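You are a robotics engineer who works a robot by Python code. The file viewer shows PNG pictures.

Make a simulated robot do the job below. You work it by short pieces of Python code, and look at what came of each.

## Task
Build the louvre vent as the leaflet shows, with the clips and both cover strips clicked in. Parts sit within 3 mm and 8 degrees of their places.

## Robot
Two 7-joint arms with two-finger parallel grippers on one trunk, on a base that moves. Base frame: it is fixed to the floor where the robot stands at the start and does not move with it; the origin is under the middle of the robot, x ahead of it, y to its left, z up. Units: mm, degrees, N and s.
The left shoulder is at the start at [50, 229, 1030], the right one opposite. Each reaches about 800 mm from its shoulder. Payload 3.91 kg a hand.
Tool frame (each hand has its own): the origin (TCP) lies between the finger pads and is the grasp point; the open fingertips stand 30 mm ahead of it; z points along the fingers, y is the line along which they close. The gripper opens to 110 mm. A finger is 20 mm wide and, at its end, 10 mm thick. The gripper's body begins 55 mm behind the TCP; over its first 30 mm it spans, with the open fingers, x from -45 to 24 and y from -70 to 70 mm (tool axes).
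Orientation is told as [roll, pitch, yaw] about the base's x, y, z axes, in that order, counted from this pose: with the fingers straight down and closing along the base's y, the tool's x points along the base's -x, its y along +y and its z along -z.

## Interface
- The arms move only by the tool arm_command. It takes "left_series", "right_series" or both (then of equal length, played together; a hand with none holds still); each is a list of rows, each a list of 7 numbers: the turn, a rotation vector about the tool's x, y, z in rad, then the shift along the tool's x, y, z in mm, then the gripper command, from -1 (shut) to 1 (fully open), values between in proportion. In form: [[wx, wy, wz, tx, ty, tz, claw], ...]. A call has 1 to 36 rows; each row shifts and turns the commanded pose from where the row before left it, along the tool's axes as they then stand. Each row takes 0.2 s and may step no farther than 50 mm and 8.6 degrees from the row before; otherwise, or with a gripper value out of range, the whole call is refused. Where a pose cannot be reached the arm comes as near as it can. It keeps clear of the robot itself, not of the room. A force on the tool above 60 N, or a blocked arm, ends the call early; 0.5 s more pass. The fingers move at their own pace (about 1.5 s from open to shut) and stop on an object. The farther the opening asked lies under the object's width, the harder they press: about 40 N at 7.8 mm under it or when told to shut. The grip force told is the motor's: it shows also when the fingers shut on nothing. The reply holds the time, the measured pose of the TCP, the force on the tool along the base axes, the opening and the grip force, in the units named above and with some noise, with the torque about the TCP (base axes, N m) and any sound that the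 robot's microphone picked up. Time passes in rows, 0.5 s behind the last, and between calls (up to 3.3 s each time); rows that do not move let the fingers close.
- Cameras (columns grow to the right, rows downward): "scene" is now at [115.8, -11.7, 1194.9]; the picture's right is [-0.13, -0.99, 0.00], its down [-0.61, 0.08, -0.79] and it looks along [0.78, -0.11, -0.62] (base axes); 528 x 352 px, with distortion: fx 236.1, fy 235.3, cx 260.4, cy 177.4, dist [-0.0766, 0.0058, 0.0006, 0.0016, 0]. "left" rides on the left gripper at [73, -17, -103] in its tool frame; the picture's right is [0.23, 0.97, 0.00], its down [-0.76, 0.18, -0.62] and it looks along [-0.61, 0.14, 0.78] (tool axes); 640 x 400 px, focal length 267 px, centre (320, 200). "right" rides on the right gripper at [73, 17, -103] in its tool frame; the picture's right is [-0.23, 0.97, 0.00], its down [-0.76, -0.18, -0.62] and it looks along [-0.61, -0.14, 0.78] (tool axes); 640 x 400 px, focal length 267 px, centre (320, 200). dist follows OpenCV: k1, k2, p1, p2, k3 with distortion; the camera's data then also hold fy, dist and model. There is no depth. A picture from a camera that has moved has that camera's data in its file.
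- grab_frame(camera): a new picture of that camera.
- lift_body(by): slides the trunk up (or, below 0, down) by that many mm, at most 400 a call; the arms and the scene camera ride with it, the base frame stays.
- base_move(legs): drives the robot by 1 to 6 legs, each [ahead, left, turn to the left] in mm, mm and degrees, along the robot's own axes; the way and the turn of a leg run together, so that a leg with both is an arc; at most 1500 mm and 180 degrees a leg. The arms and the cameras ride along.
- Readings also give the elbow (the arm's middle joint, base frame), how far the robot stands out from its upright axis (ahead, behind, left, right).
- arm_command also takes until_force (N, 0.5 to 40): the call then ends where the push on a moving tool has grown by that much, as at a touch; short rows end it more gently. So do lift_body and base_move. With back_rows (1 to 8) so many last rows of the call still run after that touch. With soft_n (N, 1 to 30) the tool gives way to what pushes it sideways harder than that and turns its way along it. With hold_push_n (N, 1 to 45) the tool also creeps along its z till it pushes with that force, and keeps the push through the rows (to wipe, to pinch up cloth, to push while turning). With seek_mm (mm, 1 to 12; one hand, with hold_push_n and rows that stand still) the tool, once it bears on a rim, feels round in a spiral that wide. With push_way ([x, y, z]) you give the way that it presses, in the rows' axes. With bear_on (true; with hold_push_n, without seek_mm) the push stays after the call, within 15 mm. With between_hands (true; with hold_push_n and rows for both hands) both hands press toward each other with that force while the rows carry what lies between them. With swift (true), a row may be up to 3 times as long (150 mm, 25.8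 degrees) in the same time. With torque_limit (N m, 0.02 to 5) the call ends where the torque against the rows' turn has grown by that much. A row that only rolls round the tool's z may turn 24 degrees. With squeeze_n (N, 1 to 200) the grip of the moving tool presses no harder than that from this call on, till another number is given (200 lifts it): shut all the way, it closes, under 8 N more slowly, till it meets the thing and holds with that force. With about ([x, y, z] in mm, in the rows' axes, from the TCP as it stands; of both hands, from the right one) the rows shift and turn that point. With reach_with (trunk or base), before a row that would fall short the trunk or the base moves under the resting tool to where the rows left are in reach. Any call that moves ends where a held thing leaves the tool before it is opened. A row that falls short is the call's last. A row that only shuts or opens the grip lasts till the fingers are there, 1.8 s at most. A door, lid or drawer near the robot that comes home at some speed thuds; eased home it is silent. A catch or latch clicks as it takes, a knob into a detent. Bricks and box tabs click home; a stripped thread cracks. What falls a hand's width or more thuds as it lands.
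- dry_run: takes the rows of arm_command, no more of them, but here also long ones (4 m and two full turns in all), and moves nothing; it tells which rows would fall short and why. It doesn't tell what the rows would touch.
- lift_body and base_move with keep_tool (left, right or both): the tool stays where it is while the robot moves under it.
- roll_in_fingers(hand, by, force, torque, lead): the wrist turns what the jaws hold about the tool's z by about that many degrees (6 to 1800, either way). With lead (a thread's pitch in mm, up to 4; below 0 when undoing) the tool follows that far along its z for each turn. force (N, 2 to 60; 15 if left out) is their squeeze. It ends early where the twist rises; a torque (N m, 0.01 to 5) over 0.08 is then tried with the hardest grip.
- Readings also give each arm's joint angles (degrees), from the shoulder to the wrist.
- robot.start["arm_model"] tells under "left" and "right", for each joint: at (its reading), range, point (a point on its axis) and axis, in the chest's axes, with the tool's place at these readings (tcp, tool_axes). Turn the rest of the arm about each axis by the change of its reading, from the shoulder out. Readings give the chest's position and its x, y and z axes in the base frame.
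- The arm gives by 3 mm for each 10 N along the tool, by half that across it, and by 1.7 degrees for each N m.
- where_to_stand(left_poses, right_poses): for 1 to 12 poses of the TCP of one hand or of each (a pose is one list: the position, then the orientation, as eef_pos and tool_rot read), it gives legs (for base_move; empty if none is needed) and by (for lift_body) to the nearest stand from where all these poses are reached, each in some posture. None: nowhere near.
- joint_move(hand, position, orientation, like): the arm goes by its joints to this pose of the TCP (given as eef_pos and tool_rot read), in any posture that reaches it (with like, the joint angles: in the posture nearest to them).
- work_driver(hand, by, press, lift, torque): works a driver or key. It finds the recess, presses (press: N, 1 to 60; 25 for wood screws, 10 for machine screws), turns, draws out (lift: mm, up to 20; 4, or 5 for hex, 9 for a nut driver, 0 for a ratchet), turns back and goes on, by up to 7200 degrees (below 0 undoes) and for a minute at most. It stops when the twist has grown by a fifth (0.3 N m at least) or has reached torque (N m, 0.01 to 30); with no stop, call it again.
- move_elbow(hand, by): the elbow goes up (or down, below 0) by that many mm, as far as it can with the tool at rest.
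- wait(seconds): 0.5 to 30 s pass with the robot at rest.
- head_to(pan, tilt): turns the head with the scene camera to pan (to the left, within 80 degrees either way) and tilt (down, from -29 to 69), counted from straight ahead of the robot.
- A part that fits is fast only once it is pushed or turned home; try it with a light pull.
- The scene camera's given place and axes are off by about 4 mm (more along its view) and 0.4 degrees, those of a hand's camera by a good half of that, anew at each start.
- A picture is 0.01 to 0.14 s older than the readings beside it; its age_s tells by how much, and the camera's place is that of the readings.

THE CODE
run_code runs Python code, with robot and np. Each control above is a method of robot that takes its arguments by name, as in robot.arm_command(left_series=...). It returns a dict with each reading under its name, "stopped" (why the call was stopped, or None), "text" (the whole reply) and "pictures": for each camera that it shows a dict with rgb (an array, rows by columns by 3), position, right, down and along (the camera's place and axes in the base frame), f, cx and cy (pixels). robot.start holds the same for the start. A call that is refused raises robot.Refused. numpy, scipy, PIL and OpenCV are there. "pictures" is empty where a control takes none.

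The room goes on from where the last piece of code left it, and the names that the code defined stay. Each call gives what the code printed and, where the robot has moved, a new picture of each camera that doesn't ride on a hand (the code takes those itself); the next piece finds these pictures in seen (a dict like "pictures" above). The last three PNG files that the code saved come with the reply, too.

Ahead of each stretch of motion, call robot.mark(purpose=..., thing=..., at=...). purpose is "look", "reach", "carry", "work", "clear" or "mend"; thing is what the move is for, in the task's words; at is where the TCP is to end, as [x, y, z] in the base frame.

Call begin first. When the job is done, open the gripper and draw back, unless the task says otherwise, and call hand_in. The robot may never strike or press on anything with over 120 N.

Request:
begin()

```text
The code runs in /workdir/runs/start0.
time_s: 0.0
left_eef_pos: [475.6, 71.3, 1140.8]
left_tool_rot: [0.0, 0.0, 0.2]
left_force: [0.0, -0.2, 0.1]
left_wrist_torque: [0.0, 0.02, 0.02]
left_width: 110.2
left_gripper_force: 0.0
left_joint angles: [122.4, 13.3, -84.6, 61.7, -66.4, 115.2, -124.7]
left_elbow: [307.7, 282.4, 1196.5]
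right_eef_pos: [303.7, -178.9, 1237.6]
right_tool_rot: [0.1, 0.0, -0.1]
right_force: [0.8, 0.5, -0.2]
right_wrist_torque: [-0.02, -0.01, -0.02]
right_width: 110.3
right_gripper_force: 0.1
right_joint angles: [163.0, 33.3, -113.4, 85.5, -31.7, 115.2, -126.9]
right_elbow: [136.4, -385.7, 1285.5]
trunk travel left (down, up): [-250.0, 253.0]
robot x, y, heading: [-2.9, 1.7, 0.0]
stands out: [523.0, 295.0, 347.0, 456.0]
chest position: [-0.2, 0.2, 1029.7]
chest axes: [[1.0, 0.0, 0.0], [0.0, 1.0, 0.0], [0.0, 0.0, 1.0]]
head pan, tilt: [-7.7, 38.0]
at 0 s; pictures: scene
```

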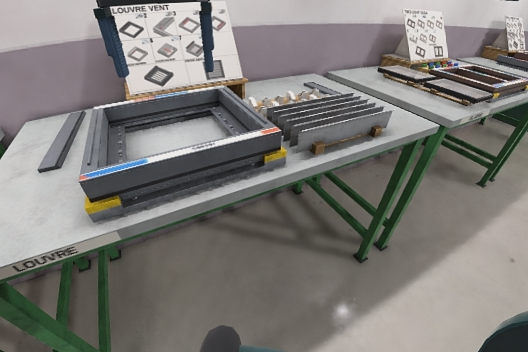

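```python
from PIL import Image
import numpy as np, cv2
print(robot.start.keys())
print(robot.start['arm_model'])
def save(p,name,scale=1):
    im=Image.fromarray(p['rgb'])
    if scale!=1: im=im.resize((int(im.width*scale),int(im.height*scale)),Image.LANCZOS)
    im.save(name)
P={}
for c in ['scene','left','right']:
    r=robot.grab_frame(camera=c)
    print(r['text'])
    P[c]=r['pictures'][c]
    print({k:v for k,v in P[c].items() if k!='rgb'})
    save(P[c],c+'.png',2.5 if c=='scene' else 2)
```

```text
dict_keys(['stopped', 'text', 'time_s', 'left_eef_pos', 'left_tool_rot', 'left_force', 'left_wrist_torque', 'left_width', 'left_gripper_force', 'left_joint angles', 'left_elbow', 'right_eef_pos', 'right_tool_rot', 'right_force', 'right_wrist_torque', 'right_width', 'right_gripper_force', 'right_joint angles', 'right_elbow', 'trunk travel left (down, up)', 'robot x, y, heading', 'stands out', 'chest position', 'chest axes', 'head pan, tilt', 'pictures', 'arm_model'])
{'left': {'at': [122.4, 13.34, -84.59, 61.67, -66.37, 115.16, -124.68], 'range': [[-66.0, 170.0], [-23.0, 147.0], [-147.0, 147.0], [2.0, 144.0], [-164.0, 164.0], [-115.0, 115.0], [-172.0, 172.0]], 'point': [[50.0, 164.6, 0.0], [50.0, 229.0, 0.0], [126.4, 250.5, 48.5], [307.6, 281.1, 165.7], [370.2, 223.0, 213.8], [475.5, 71.4, 300.7], [475.5, 71.4, 245.7]], 'axis': [[0.0, -1.0, 0.0], [-0.5358, 0.0, 0.8443], [-0.8216, -0.2306, -0.5214], [0.5518, -0.0918, -0.8289], [-0.5161, 0.7432, -0.4258], [0.8214, 0.5704, 0.0], [-0.0004, 0.0006, 1.0]], 'slides': [False, False, False, False, False, False, False], 'tcp': [475.6, 71.3, 110.7], 'tool_axes': [[-1.0, -0.0017, -0.0004], [-0.0017, 1.0, -0.0006], [0.0004, -0.0006, -1.0]]}, 'right': {'at': [163.02, 33.27, -113.4, 85.52, -31.73, 115.16, -126.9], 'range': [[-66.0,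 170.0], [-23.0, 147.0], [-147.0, 147.0], [2.0, 144.0], [-164.0, 164.0], [-115.0, 115.0], [-172.0, 172.0]], 'point': [[50.0, -164.6, 0.0], [50.0, -229.0, 0.0], [72.7, -280.0, 74.4], [136.2, -383.7, 255.2], [192.5, -326.5, 311.5], [303.6, -179.2, 398.6], [303.6, -179.1, 343.6]], 'axis': [[0.0, -1.0, 0.0], [0.9564, 0.0, -0.2921], [0.2442, -0.5486, 0.7996], [-0.8141, 0.3321, 0.4765], [0.5444, 0.7221, 0.4268], [-0.7988, 0.6016, 0.001], [0.0003, 0.0021, -1.0]], 'slides': [False, False, False, False, False, False, False], 'tcp': [303.7, -178.8, 208.6], 'tool_axes': [[-1.0, 0.0015, -0.0003], [0.0015, 1.0, 0.0021], [0.0003, 0.0021, -1.0]]}}
taken
{'position': array([ 115.8,  -11.7, 1194.9]), 'right': array([-0.1342, -0.991 ,  0.    ]), 'down': array([-0.61  ,  0.0826, -0.7881]), 'along': array([ 0.781 , -0.1057, -0.6156]), 'f': 236.1, 'cx': 260.4, 'cy': 177.4, 'fy': 235.3, 'dist': array([-0.0766,  0.0058,  0.0006,  0.0016,  0.    ]), 'model': 'radial', 'age_s': 0.027}
taken
{'position': array([ 401.8,   55.8, 1246. ]), 'right': array([-2.288e-01,  9.734e-01,  4.000e-04]), 'down': array([0.7618, 0.1787, 0.6226]), 'along': array([ 0.606 ,  0.1428, -0.7825]), 'f': 266.9, 'cx': 320.0, 'cy': 200.0, 'age_s': 0.035}
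taken
{'position': array([ 229. , -162.9, 1342.2]), 'right': array([2.282e-01, 9.736e-01, 5.000e-04]), 'down': array([ 0.7616, -0.1788,  0.6229]), 'along': array([ 0.6066, -0.1418, -0.7822]), 'f': 266.9, 'cx': 320.0, 'cy': 200.0, 'age_s': 0.046}
at 0 s; pictures: scene.png, left.png, right.png
```

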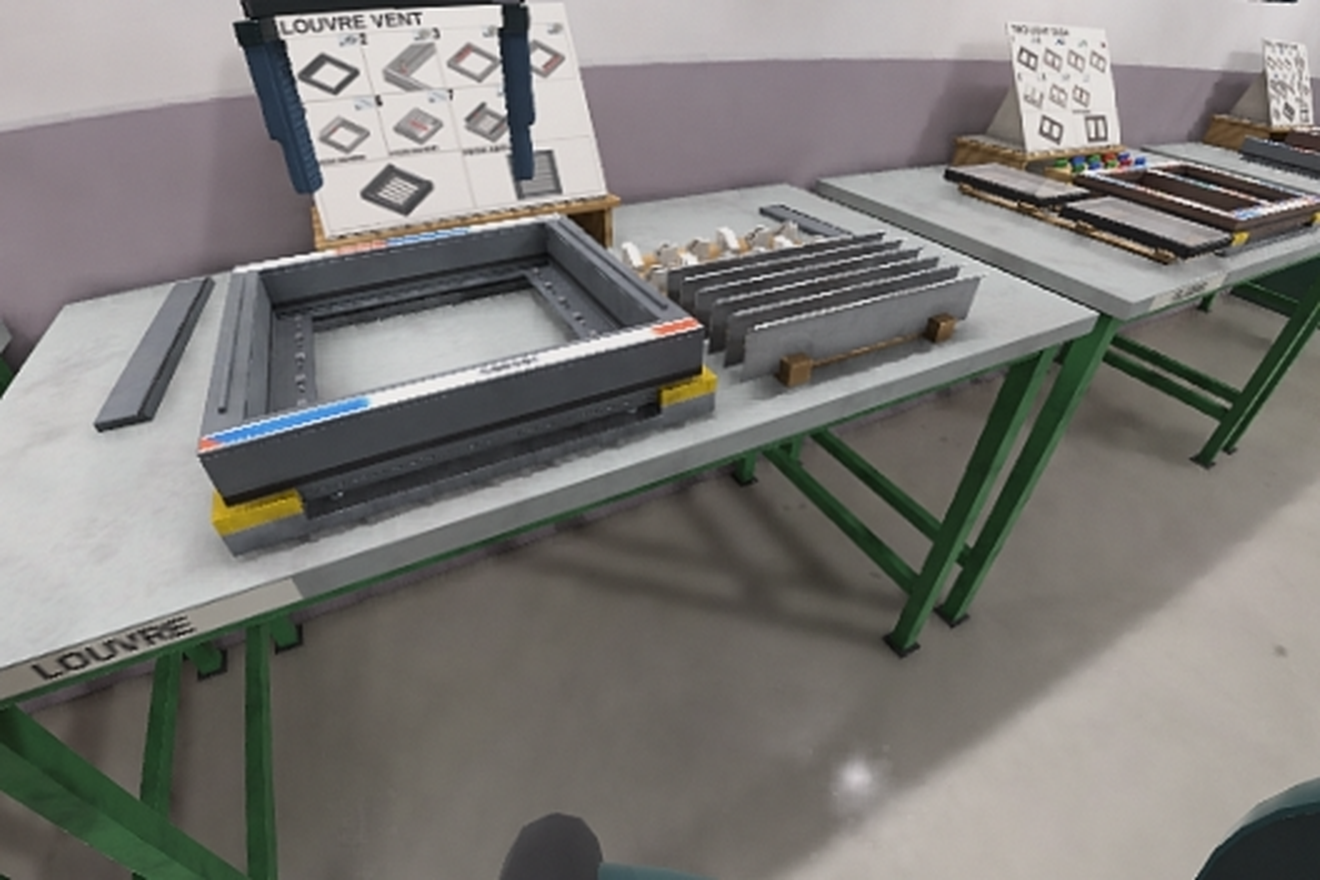

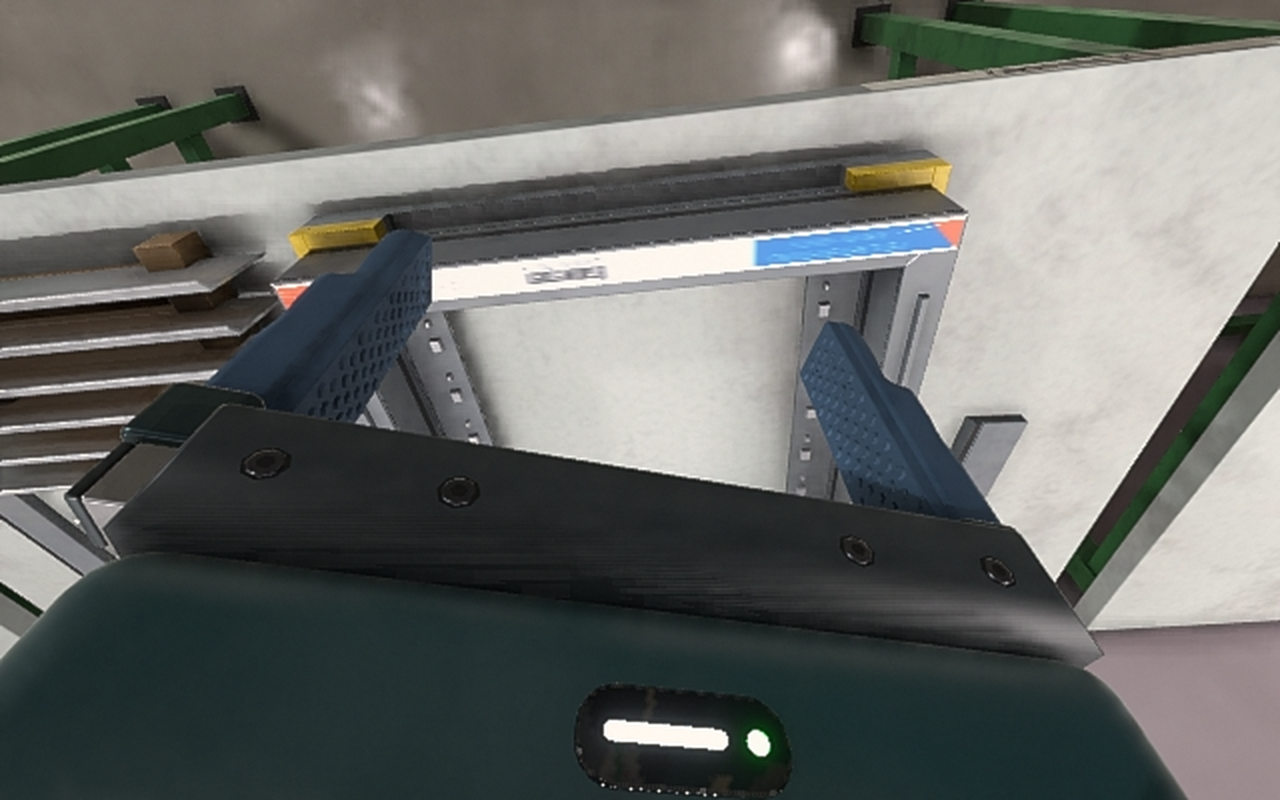

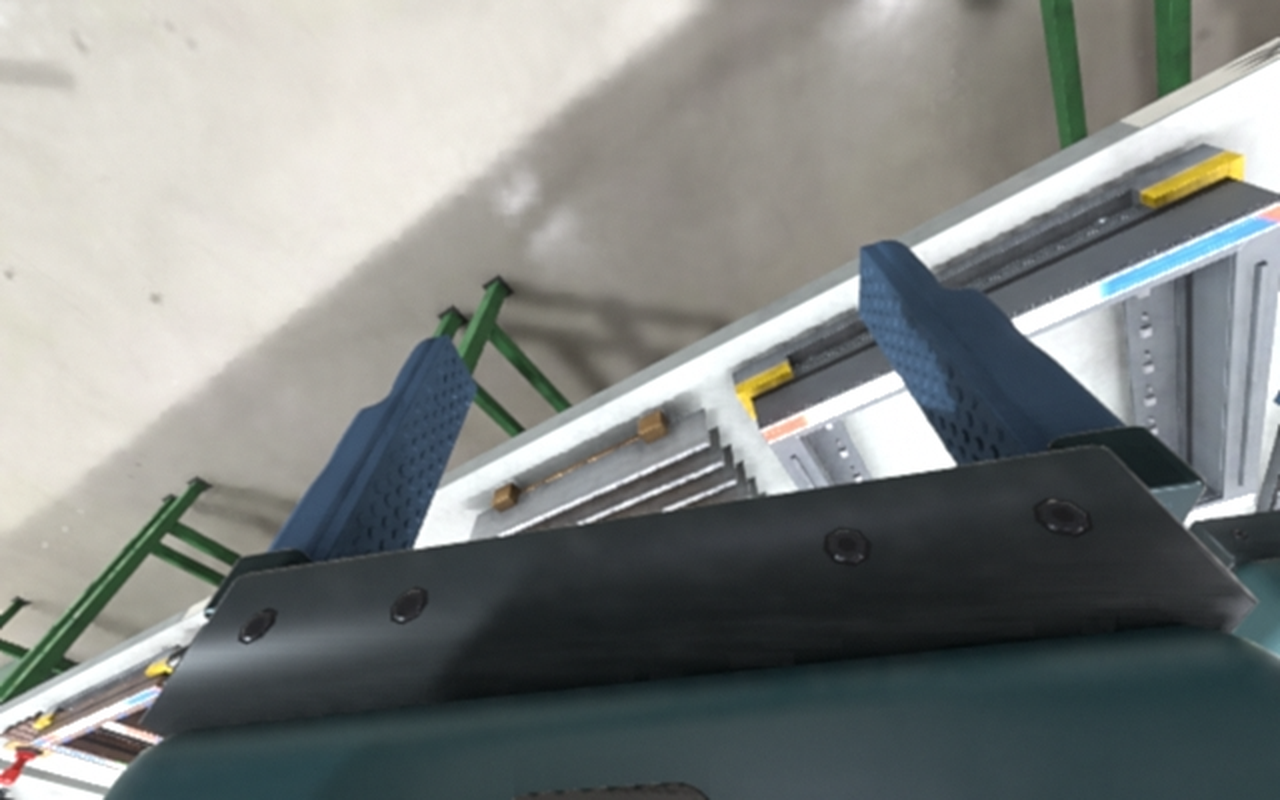

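```python
from scipy.spatial.transform import Rotation as Rot
def camM(p):
    return np.array([p['right'],p['down'],p['along']],float)
def Kd(p):
    K=np.array([[p['f'],0,p['cx']],[0,p.get('fy',p['f']),p['cy']],[0,0,1]],float)
    d=np.array(p.get('dist',np.zeros(5)),float)
    return K,d
def ray(p,u,v):
    K,d=Kd(p)
    xy=cv2.undistortPointsIter(np.array([[[u,v]]],float),K,d,None,None,(cv2.TERM_CRITERIA_COUNT|cv2.TERM_CRITERIA_EPS,50,1e-9))[0,0]
    w=camM(p).T@np.array([xy[0],xy[1],1.0])
    return np.array(p['position'],float),w/np.linalg.norm(w)
def proj(p,X):
    X=np.atleast_2d(np.array(X,float))
    K,d=Kd(p)
    c=(X-np.array(p['position']))@camM(p).T
    x=c[:,0]/c[:,2];y=c[:,1]/c[:,2]
    r2=x*x+y*y
    k=1+d[0]*r2+d[1]*r2*r2+d[4]*r2**3
    xd=x*k+2*d[2]*x*y+d[3]*(r2+2*x*x); yd=y*k+d[2]*(r2+2*y*y)+2*d[3]*x*y
    return np.stack([K[0,0]*xd+K[0,2],K[1,1]*yd+K[1,2]],1)
def onz(p,u,v,z):
    o,d=ray(p,u,v); return o+d*(z-o[2])/d[2]
def tri(*obs):
    A=np.zeros((3,3));b=np.zeros(3);rs=[]
    for p,u,v in obs:
        o,d=ray(p,u,v);M=np.eye(3)-np.outer(d,d);A+=M;b+=M@o;rs.append((o,M))
    X=np.linalg.solve(A,b)
    return X,[round(float(np.linalg.norm(M@(X-o))),1) for o,M in rs]
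def crop(p,box,name,scale=6,grid=0):
    im=Image.fromarray(p['rgb']).crop(box)
    im=im.resize((int(im.width*scale),int(im.height*scale)),Image.BICUBIC)
    if grid:
        from PIL import ImageDraw
        d=ImageDraw.Draw(im)
        for u in range((box[0]//grid+1)*grid,box[2],grid):
            x=(u+.5-box[0])*scale; d.line([(x,0),(x,8)],fill=(255,0,0)); d.text((x+2,8),str(u),fill=(255,0,0))
        for v in range((box[1]//grid+1)*grid,box[3],grid):
            y=(v+.5-box[1])*scale; d.line([(0,y),(8,y)],fill=(255,0,0)); d.text((10,y-5),str(v),fill=(255,0,0))
    im.save(name)
np.set_printoptions(precision=1,suppress=True)
S,L,R=P['scene'],P['left'],P['right']
print('near left top corner',tri((S,198/2.5,452/2.5),(L,967/2,215/2)))
print('near right top corner',tri((S,703/2.5,327/2.5),(L,273/2,287/2),(R,760/2,430/2)))
print('left strip near-left',tri((S,95/2.5,425/2.5),(L,1027/2,420/2)))
print('label edge',tri((S,292/2.5,578/2.5),(L,862/2,92/2),(R,1122/2,122/2)))
crop(S,(90,0,260,110),'a.png',8,10)
crop(S,(230,60,410,170),'b.png',8,10)
```

```text
near left top corner (array([461.7, 260.2, 948. ]), [1.9, 1.9])
near right top corner (array([ 598.7, -127.1,  947. ]), [1.9, 1.4, 0.8])
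left strip near-left (array([635.3, 485.6, 868.3]), [3.0, 3.0])
label edge (array([422.4, 213.8, 847.5]), [7.0, 5.1, 7.5])
at 0 s; pictures: a.png, b.png
```

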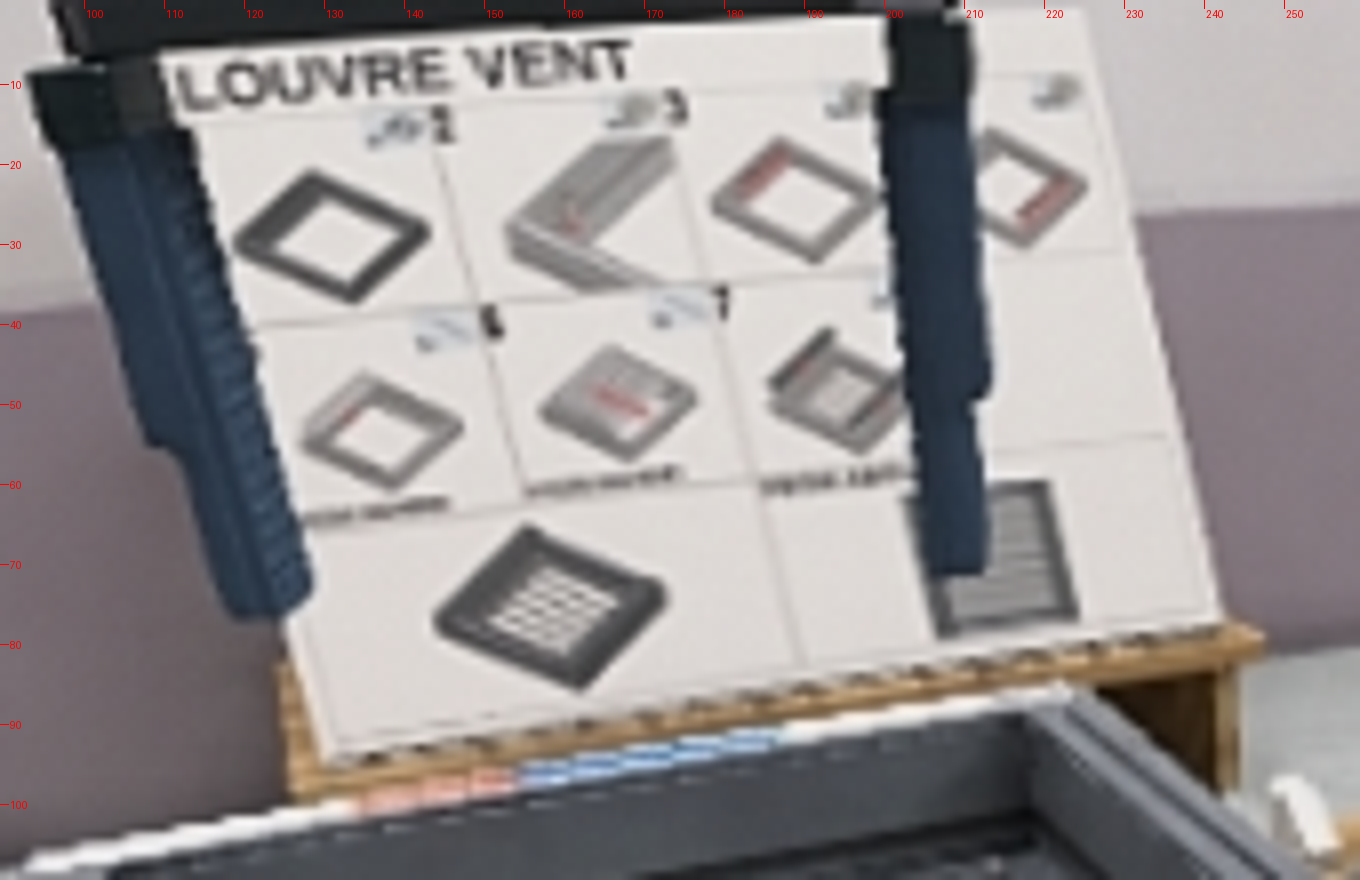

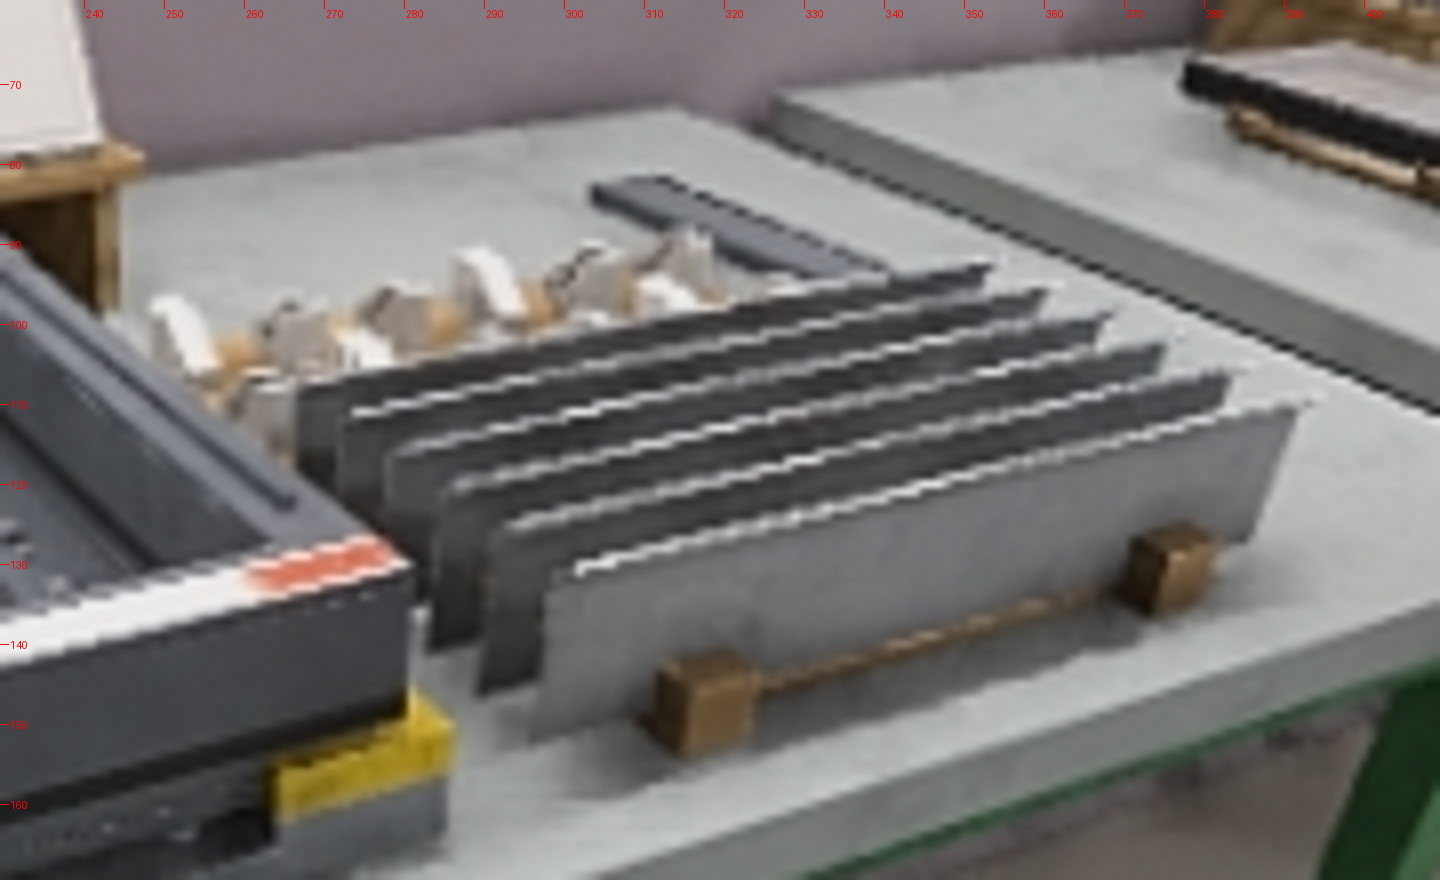

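```python
th=np.radians(19.5)
def T(X): 
    X=np.array(X,float); return np.array([X[0]*np.cos(th)+X[1]*np.sin(th),-X[0]*np.sin(th)+X[1]*np.cos(th),X[2]])
for n,(u,v,z) in dict(NL=(198,452,948),NR=(703,327,948),FL=(234,270,948),FR=(560,214,948),tabFL=(65,303,855),tabFR=(785,182,855),tabNR=(1098,313,855),tabN=(292,578,855),tabN2=(0,668,855),
   strip1a=(95,425,868),strip1b=(153,413,868),strip1c=(178,280,868),strip1d=(213,277,868),strip2=(760,207,868),strip2b=(783,204,868),slatL=(742,378,860),slatR=(965,318,860),clipL=(630,262,880),clipR=(790,238,880),
   leafBL=(325,235,960),leafBR=(606,192,960)).items():
    X=onz(S,u/2.5,v/2.5,z); print(n,X,T(X))
```

```text
NL [462.4 262.8 948. ] [523.6  93.4 948. ]
NR [ 594.8 -124.5  948. ] [ 519.1 -315.9  948. ]
FL [829.2 392.6 948. ] [912.7  93.3 948. ]
FR [964.9   2.1 948. ] [ 910.3 -320.1  948. ]
tabFL [1023.6  786.9  855. ] [1227.6  400.1  855. ]
tabFR [1466.9 -501.5  855. ] [1215.4 -962.4  855. ]
tabNR [ 758.9 -729.5  855. ] [ 471.8 -941.   855. ]
tabN [421.4 216.9 855. ] [469.7  63.8 855. ]
tabN2 [359.4 406.3 855. ] [474.4 263.  855. ]
strip1a [637.9 491.1 868. ] [765.2 250.  868. ]
strip1b [651.  435.4 868. ] [759.  193.2 868. ]
strip1c [1038.2  603.2  868. ] [1180.  222.  868.]
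strip1d [1037.1  546.8  868. ] [1160.1  169.2  868. ]
strip2 [1234.  -373.2  868. ] [1038.6 -763.7  868. ]
strip2b [1249.6 -424.1  868. ] [1036.4 -817.   868. ]
slatL [ 641.6 -181.8  860. ] [ 544.1 -385.6  860. ]
slatR [ 751.7 -513.2  860. ] [ 537.3 -734.6  860. ]
clipL [945.1 -93.  880. ] [ 859.8 -403.2  880. ]
clipR [1019.1 -359.1  880. ] [ 840.7 -678.7  880. ]
leafBL [897.3 300.7 960. ] [946.2 -16.1 960. ]
leafBR [1023.9  -67.2  960. ] [ 942.7 -405.1  960. ]
at 0 s; pictures: none, as the robot has not moved
```

```python
robot.mark(purpose='look',thing='room under the bench',at=[475.6,71.3,1140.8])
r=robot.head_to(pan=0,tilt=66)
print(r['text'])
S2=robot.grab_frame(camera='scene')['pictures']['scene']
save(S2,'a.png',2.5)
print({k:v for k,v in S2.items() if k!='rgb'})
```

```text
time_s: 1.3
left_eef_pos: [475.6, 71.3, 1140.8]
left_tool_rot: [0.0, 0.0, 0.2]
left_force: [0.0, -0.4, -0.5]
left_wrist_torque: [0.0, 0.0, -0.01]
left_width: 110.2
left_gripper_force: 0.0
left_joint angles: [122.4, 13.3, -84.6, 61.7, -66.4, 115.2, -124.7]
left_elbow: [307.7, 282.4, 1196.5]
right_eef_pos: [303.7, -178.9, 1237.6]
right_tool_rot: [0.1, 0.0, -0.1]
right_force: [-0.3, -0.3, -0.3]
right_wrist_torque: [-0.02, -0.02, 0.01]
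right_width: 110.3
right_gripper_force: 0.0
right_joint angles: [163.0, 33.3, -113.4, 85.5, -31.7, 115.2, -126.9]
right_elbow: [136.4, -385.7, 1285.5]
trunk travel left (down, up): [-250.0, 253.0]
robot x, y, heading: [-2.9, 1.7, 0.0]
stands out: [523.0, 295.0, 347.0, 456.0]
chest position: [-0.2, 0.2, 1029.7]
chest axes: [[1.0, 0.0, 0.0], [0.0, 1.0, 0.0], [0.0, 0.0, 1.0]]
head pan, tilt: [-0.1, 65.9]
{'position': array([  89.4,   -0.1, 1158.3]), 'right': array([-0., -1.,  0.]), 'down': array([-0.9,  0. , -0.4]), 'along': array([ 0.4, -0. , -0.9]), 'f': 236.1, 'cx': 260.4, 'cy': 177.4, 'fy': 235.3, 'dist': array([-0.1,  0. ,  0. ,  0. ,  0. ]), 'model': 'radial', 'age_s': 0.019}
at 1 s; pictures: scene, a.png
```

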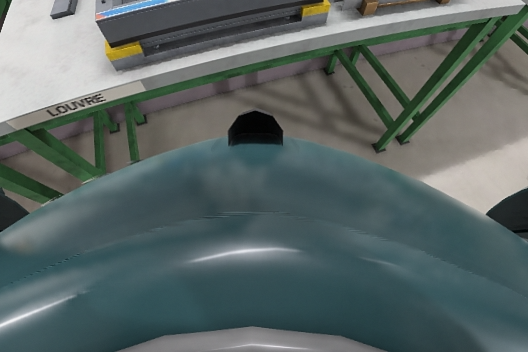

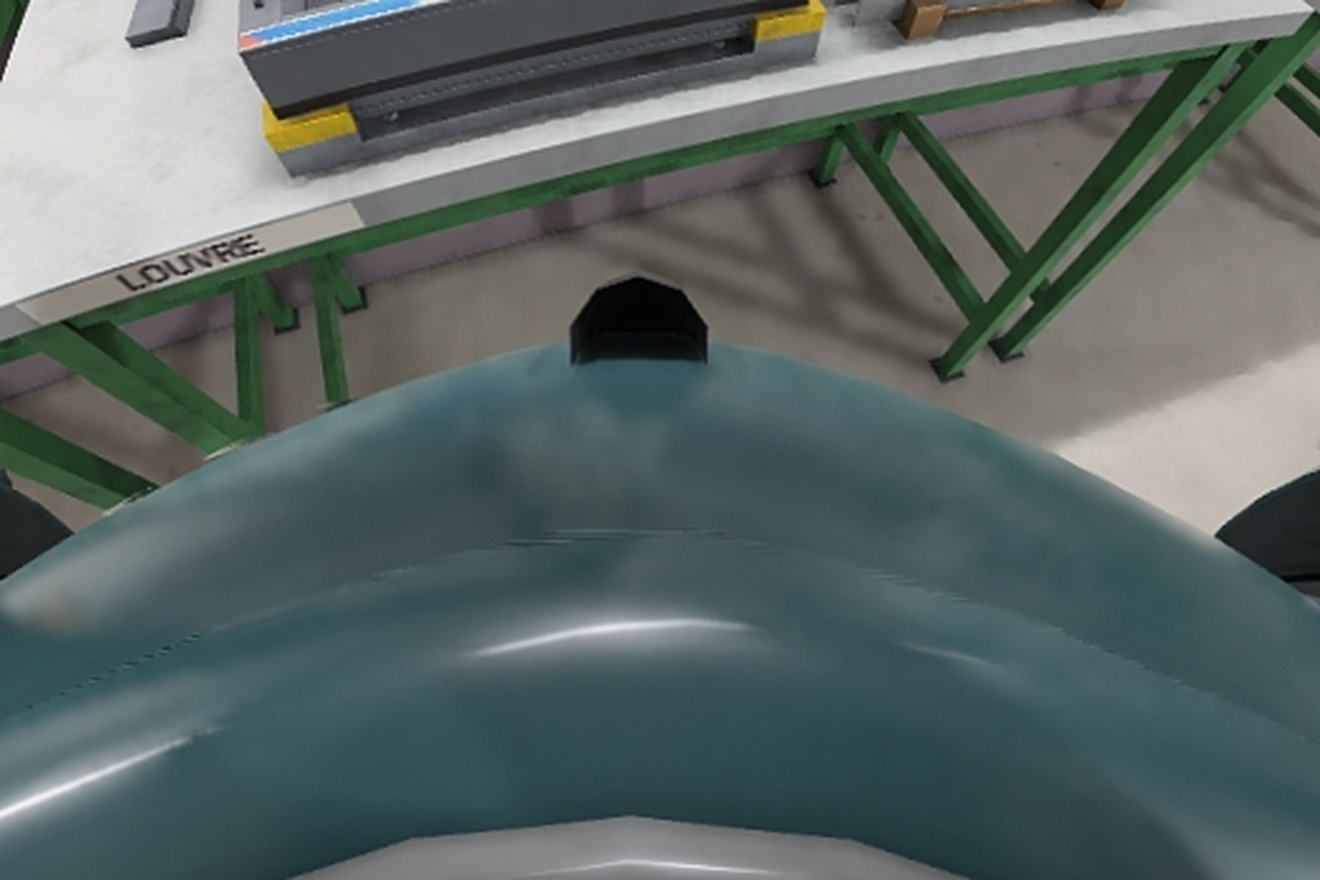

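```python
print(tri((S,222,326),(S2,255,110)))
def Tinv(U):
    U=np.array(U,float); return np.array([U[0]*np.cos(th)-U[1]*np.sin(th),U[0]*np.sin(th)+U[1]*np.cos(th),U[2]])
def leg_to(r,x,y,h):
    x0,y0,h0=r['robot x, y, heading']
    d=np.radians(h-h0); a=np.radians(h0)+d/2
    s=np.sinc(d/2/np.pi)
    dx,dy=x-x0,y-y0
    return [float((dx*np.cos(a)+dy*np.sin(a))/s),float((-dx*np.sin(a)+dy*np.cos(a))/s),float(h-h0)]
def show(r,h=None):
    ks=['time_s','stopped']
    for hh in ([h] if h else ['left','right']):
        ks+=[hh+'_'+k for k in ['eef_pos','tool_rot','force','wrist_torque','width','gripper_force','joint angles','elbow']]
    print({k:(r[k].tolist() if hasattr(r[k],'tolist') else r[k]) for k in ks if k in r})
    for l in r['text'].split('\n'):
        k=l.split(':')[0]
        if not (k.startswith('left_') or k.startswith('right_') or k in('time_s','trunk travel left (down, up)','stands out','chest axes','head pan, tilt')): print('  ',l)
g=Tinv([200,-200,0])
robot.mark(purpose='reach',thing='louvre vent frame on the bench',at=list(Tinv([678,-130,1290])))
r=robot.head_to(pan=0,tilt=38)
r=robot.lift_body(by=150)
lg=leg_to(r,g[0],g[1],19.5);print(lg)
r=robot.base_move(legs=[lg])
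show(r)
P={c:robot.grab_frame(camera=c)['pictures'][c] for c in ['scene','left','right']}
for c in P: save(P[c],c+'.png',2.5 if c=='scene' else 2)
```

```text
(array([ 158.5,    1.3, 1076.4]), [0.9, 0.9])
[234.6823353780539, -166.2088802203109, 19.5]
{'time_s': 7.6, 'stopped': None, 'left_eef_pos': [684.4, 106.4, 1290.5], 'left_tool_rot': [0.1, 0.0, 19.7], 'left_force': [0.5, 0.1, 0.0], 'left_wrist_torque': [0.01, -0.02, -0.01], 'left_width': 110.2, 'left_gripper_force': 0.0, 'left_joint angles': [122.5, 13.3, -84.6, 61.6, -66.3, 115.2, -124.7], 'left_elbow': [457.6, 249.3, 1345.4], 'right_eef_pos': [607.1, -184.5, 1389.2], 'right_tool_rot': [0.1, 0.0, 19.4], 'right_force': [0.1, -0.1, -0.3], 'right_wrist_torque': [-0.03, 0.01, -0.03], 'right_width': 110.3, 'right_gripper_force': 0.1, 'right_joint angles': [163.0, 33.2, -113.4, 85.4, -31.7, 115.3, -126.9], 'right_elbow': [516.2, -433.5, 1435.1]}
   robot x, y, heading: [260.2, -116.8, 19.5]
   chest position: [261.1, -119.5, 1178.8]
at 8 s; pictures: scene, scene.png, left.png, right.png
```

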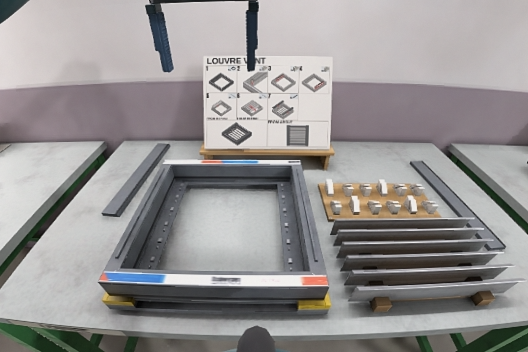

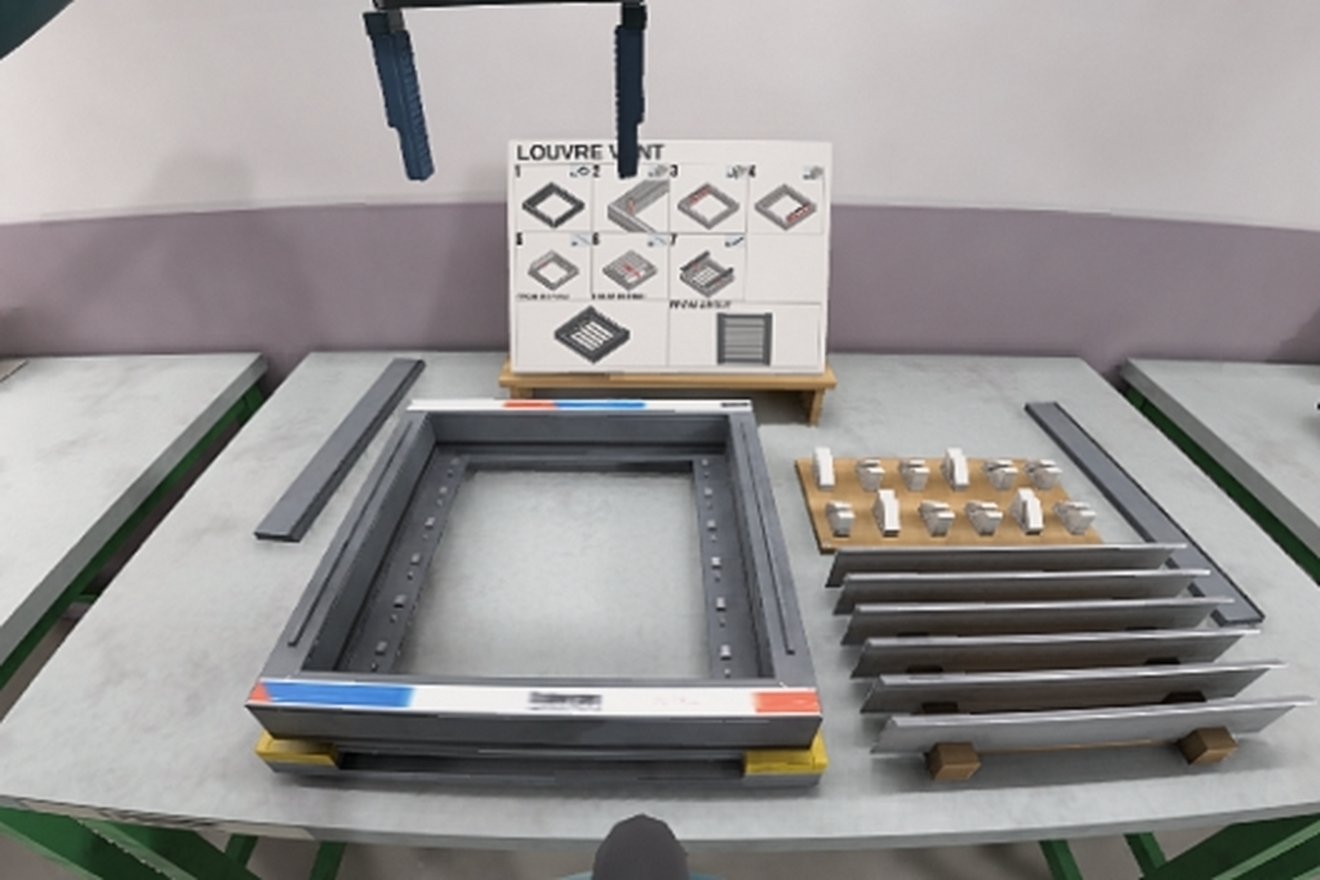

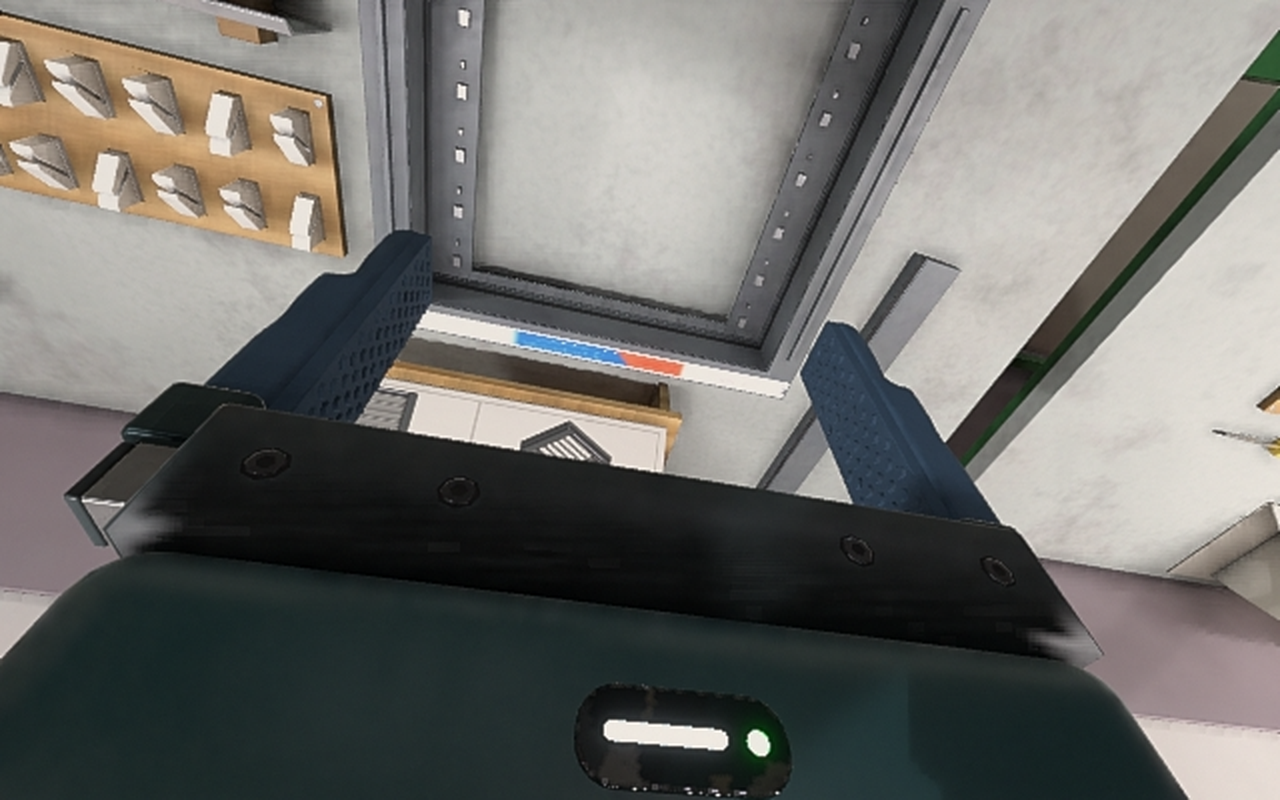

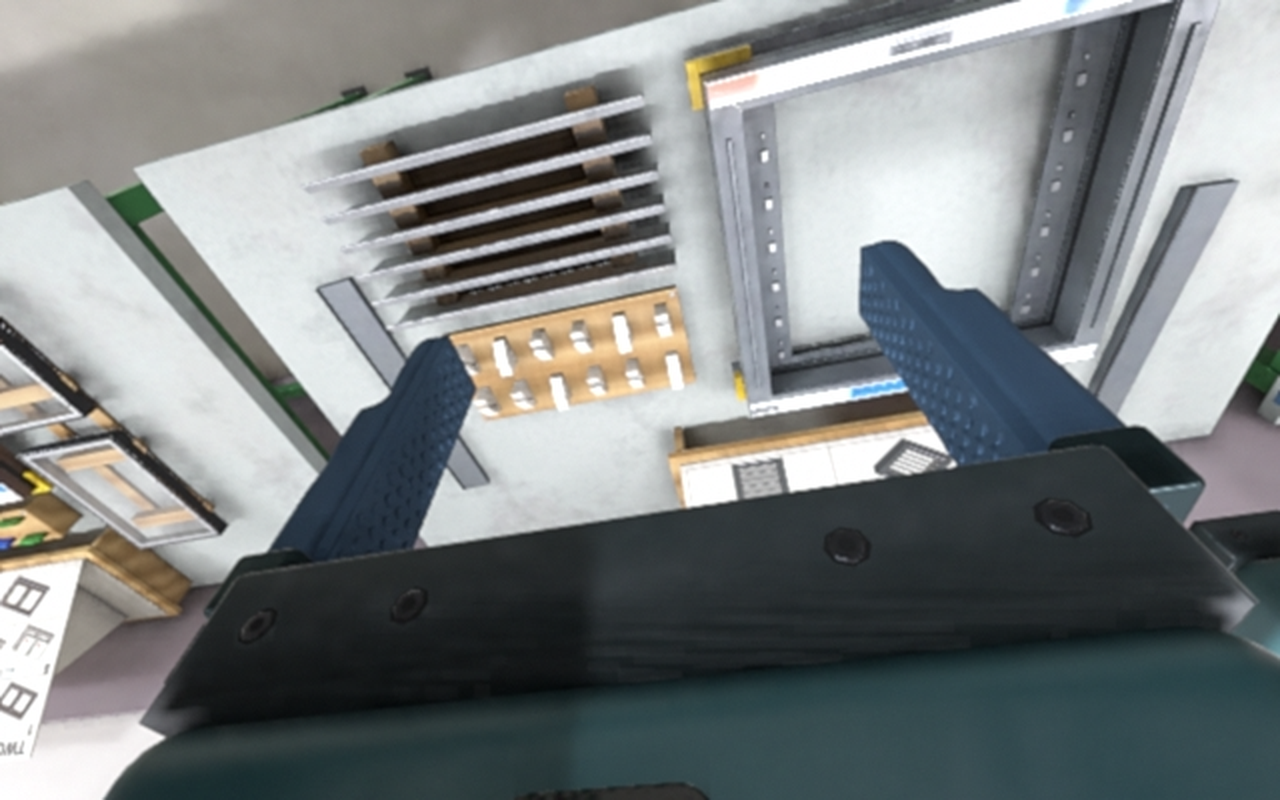

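```python
S3,L3,R3=P['scene'],P['left'],P['right']
for n,a,b in [('TR',(225,1),(831/2.5,142/2.5)),('BR',(242,77.5),(826/2.5,372/2.5)),('BL',(130,94.5),(512/2.5,373/2.5))]:
    X,e=tri((S,*a),(S3,*b)); print(n,X,T(X),e)
crop(S3,(195,50,340,155),'a.png',9,10)
crop(L3,(0,0,190,140),'b.png',7,10)
crop(S3,(310,170,460,230),'c.png',9,10)
```

```text
TR [1211.8  -23.3 1199.8] [1134.5 -426.4 1199.8] [0.0, 0.0]
BR [1083.3  -71.3  941.4] [ 997.4 -428.8  941.4] [2.2, 2.2]
BL [934.2 314.8 946.5] [985.7 -15.1 946.5] [1.4, 1.4]
at 8 s; pictures: a.png, b.png, c.png
```

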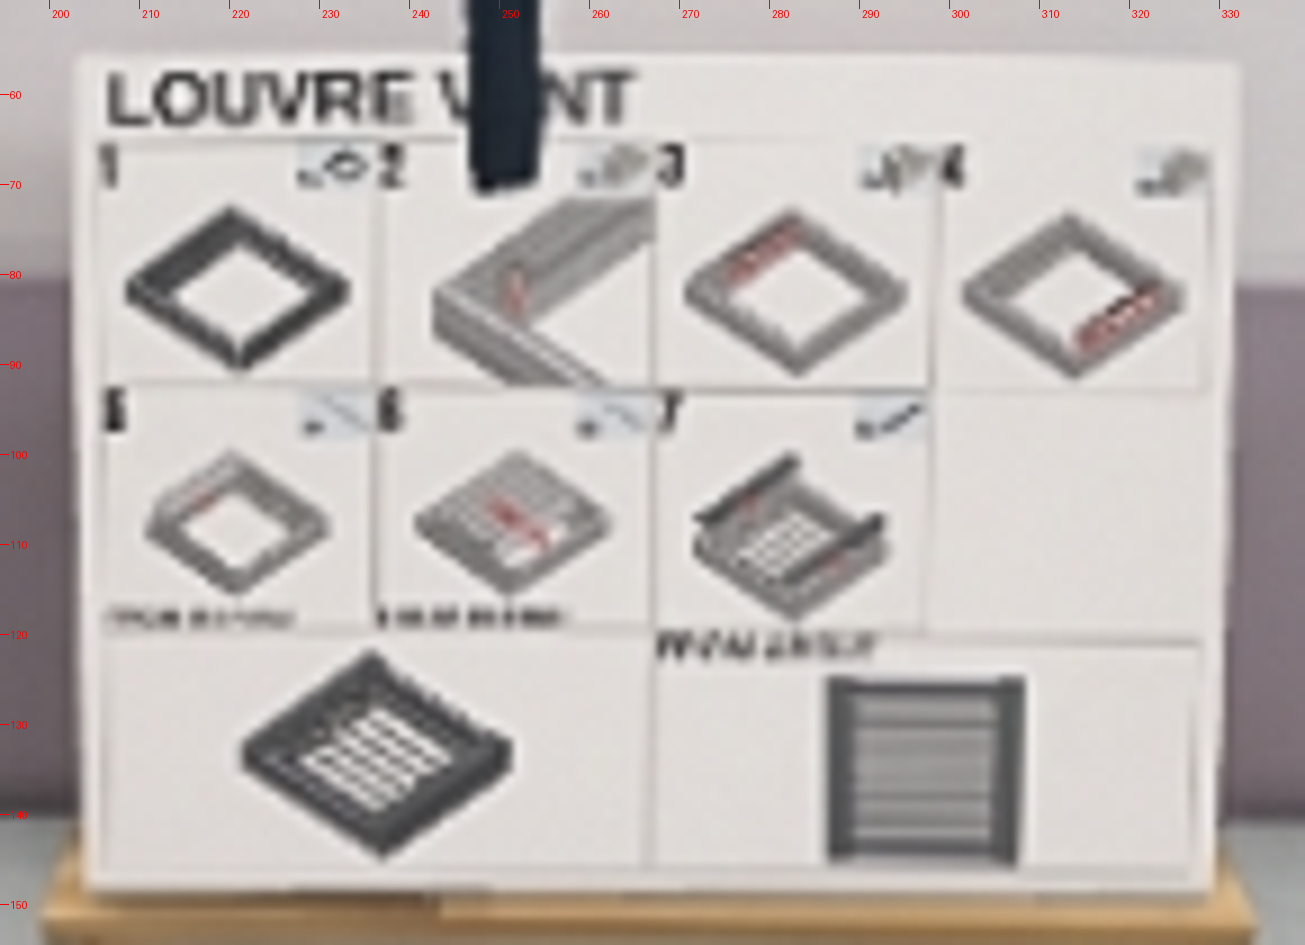

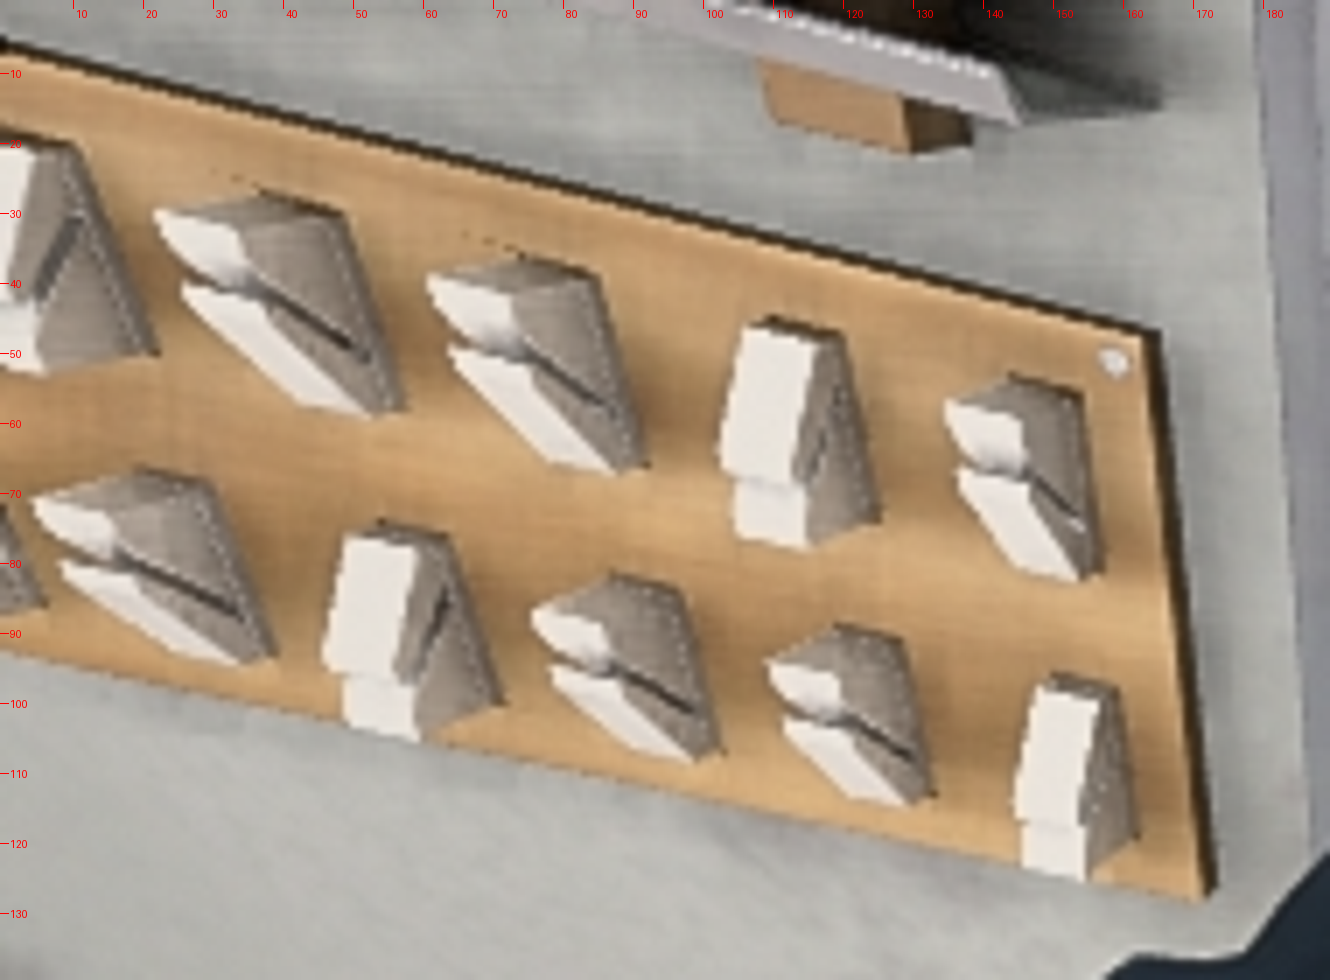

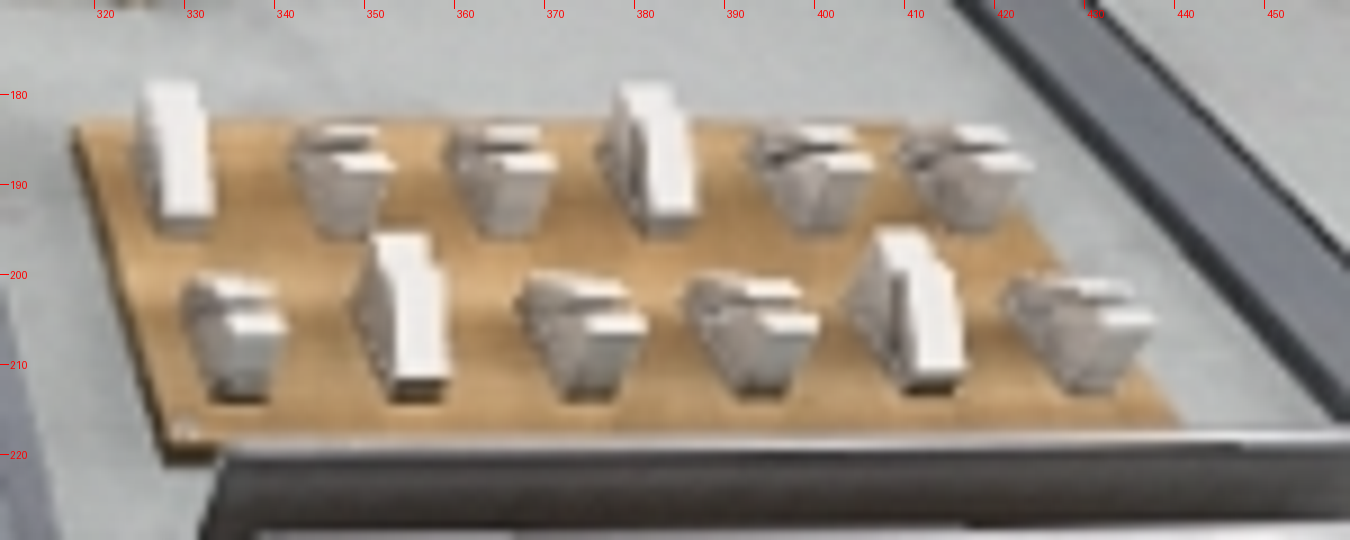

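```python
import json,time
from scipy.spatial.transform import Slerp
R0=np.diag([-1.,1.,-1.])
RT=Rot.from_euler('z',th).as_matrix()   # table -> base
def rpy2R(a): return Rot.from_euler('xyz',a,degrees=True).as_matrix()@R0
def R2rpy(M): return Rot.from_matrix(M@R0).as_euler('xyz',degrees=True)
def ori(yaw=0,pitch=0,roll=0):
    # table frame: first yaw about vertical, then lean: pitch>0 = fingers point forward(+u), roll>0 = fingers point left(+v)
    return Rot.from_euler('x',roll,degrees=True).as_matrix()@Rot.from_euler('y',-pitch,degrees=True).as_matrix()@Rot.from_euler('z',yaw,degrees=True).as_matrix()@R0
ST={'r':r}
def upd(r): ST['r']=r; return r
def pose(h,r=None):
    r=r or ST['r']
    return RT.T@np.array(r[h+'_eef_pos'],float), RT.T@rpy2R(r[h+'_tool_rot'])
def w2c(w): return float(np.clip(w/55.-1,-1,1))
def rows_from(p0,M0,poses,claws):
    rows=[];p,M=p0,M0
    for (q,N),c in zip(poses,claws):
        rv=Rot.from_matrix(M.T@N).as_rotvec(); t=M.T@(q-p)
        rows.append([float(x) for x in list(rv)+list(t)+[c]]); p,M=q,N
    return rows
def seg(p0,M0,p1,M1,step=45,dang=8.2,n=None,ease=False):
    ang=np.degrees(Rot.from_matrix(M0.T@M1).magnitude()); d=np.linalg.norm(p1-p0)
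    n=n or max(1,int(np.ceil(max(d/step,ang/dang))))
    rv=Rot.from_matrix(M0.T@M1).as_rotvec()
    return [(p0+(p1-p0)*s,M0@Rot.from_rotvec(rv*s).as_matrix()) for s in np.arange(1,n+1)/n]
def path(h,wps,start=None,**kw):
    p,M=start or pose(h); out=[]
    for w in wps:
        q,N=np.array(w[0],float),w[1]; k=dict(kw); k.update(w[2] if len(w)>2 else {})
        out+=seg(p,M,q,N,**k); p,M=q,N
    return out
def tp(p):
    q=dict(p)
    for k in ['position','right','down','along']: q[k]=RT.T@np.array(p[k],float)
    return q
ALL=[]
def grab(c,n=1):
    ps=[robot.grab_frame(camera=c)['pictures'][c] for i in range(n)]
    q=tp(ps[0])
    if n>1:
        q['rgb']=np.clip(np.mean([p['rgb'].astype(float) for p in ps],0)+.5,0,255).astype(np.uint8)
    q['cam']=c; ALL.append(q); q['id']=len(ALL)-1
    return q
AM=robot.start['arm_model']
def fk(h,q):
    m=AM[h]; Rm=np.eye(3); t=np.zeros(3); pts=[]
    for i in range(7):
        a=np.array(m['axis'][i]);a=a/np.linalg.norm(a);pt=np.array(m['point'][i])
        pts.append(Rm@pt+t)
        Ri=Rot.from_rotvec(a*np.radians(q[i]-m['at'][i])).as_matrix()
        t=t+Rm@(pt-Ri@pt); Rm=Rm@Ri
    return Rm@np.array(m['tcp'])+t, Rm@np.array(m['tool_axes']).T, pts
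print(fk('left',r['left_joint angles'])[:2], pose('left'), T(r['chest position']))
cams={'left':np.array([73,-17,-103.]),'right':np.array([73,17,-103.])}
p0,M0=pose('left')
Ml=ori(180,78)
for cam in [(900,-150,1215),(900,-220,1215),(880,-220,1200),(860,-220,1200)]:
    q=np.array(cam)-Ml@cams['left']
    ps=path('left',[((700,-130,1290),ori(90,0)),((740,-140,1280),ori(180,10)),(q,Ml)],step=400,dang=100)
    d=robot.dry_run(left_series=rows_from(p0,M0,ps,[1]*len(ps)))
    print(cam,q,d['text'])
```

```text
(array([475.3,  71.2, 111.5]), array([[-1., -0.,  0.],
       [-0.,  1., -0.],
       [-0., -0., -1.]])) (array([ 680.7, -128.2, 1290.5]), array([[-1., -0., -0.],
       [-0.,  1.,  0.],
       [ 0.,  0., -1.]])) [ 206.2 -199.8 1178.8]
(900, -150, 1215) [ 985.6 -167.  1122.2] every row is in reach
(900, -220, 1215) [ 985.6 -237.  1122.2] every row is in reach
(880, -220, 1200) [ 965.6 -237.  1107.2] every row is in reach
(860, -220, 1200) [ 945.6 -237.  1107.2] every row is in reach
at 8 s; pictures: scene
```

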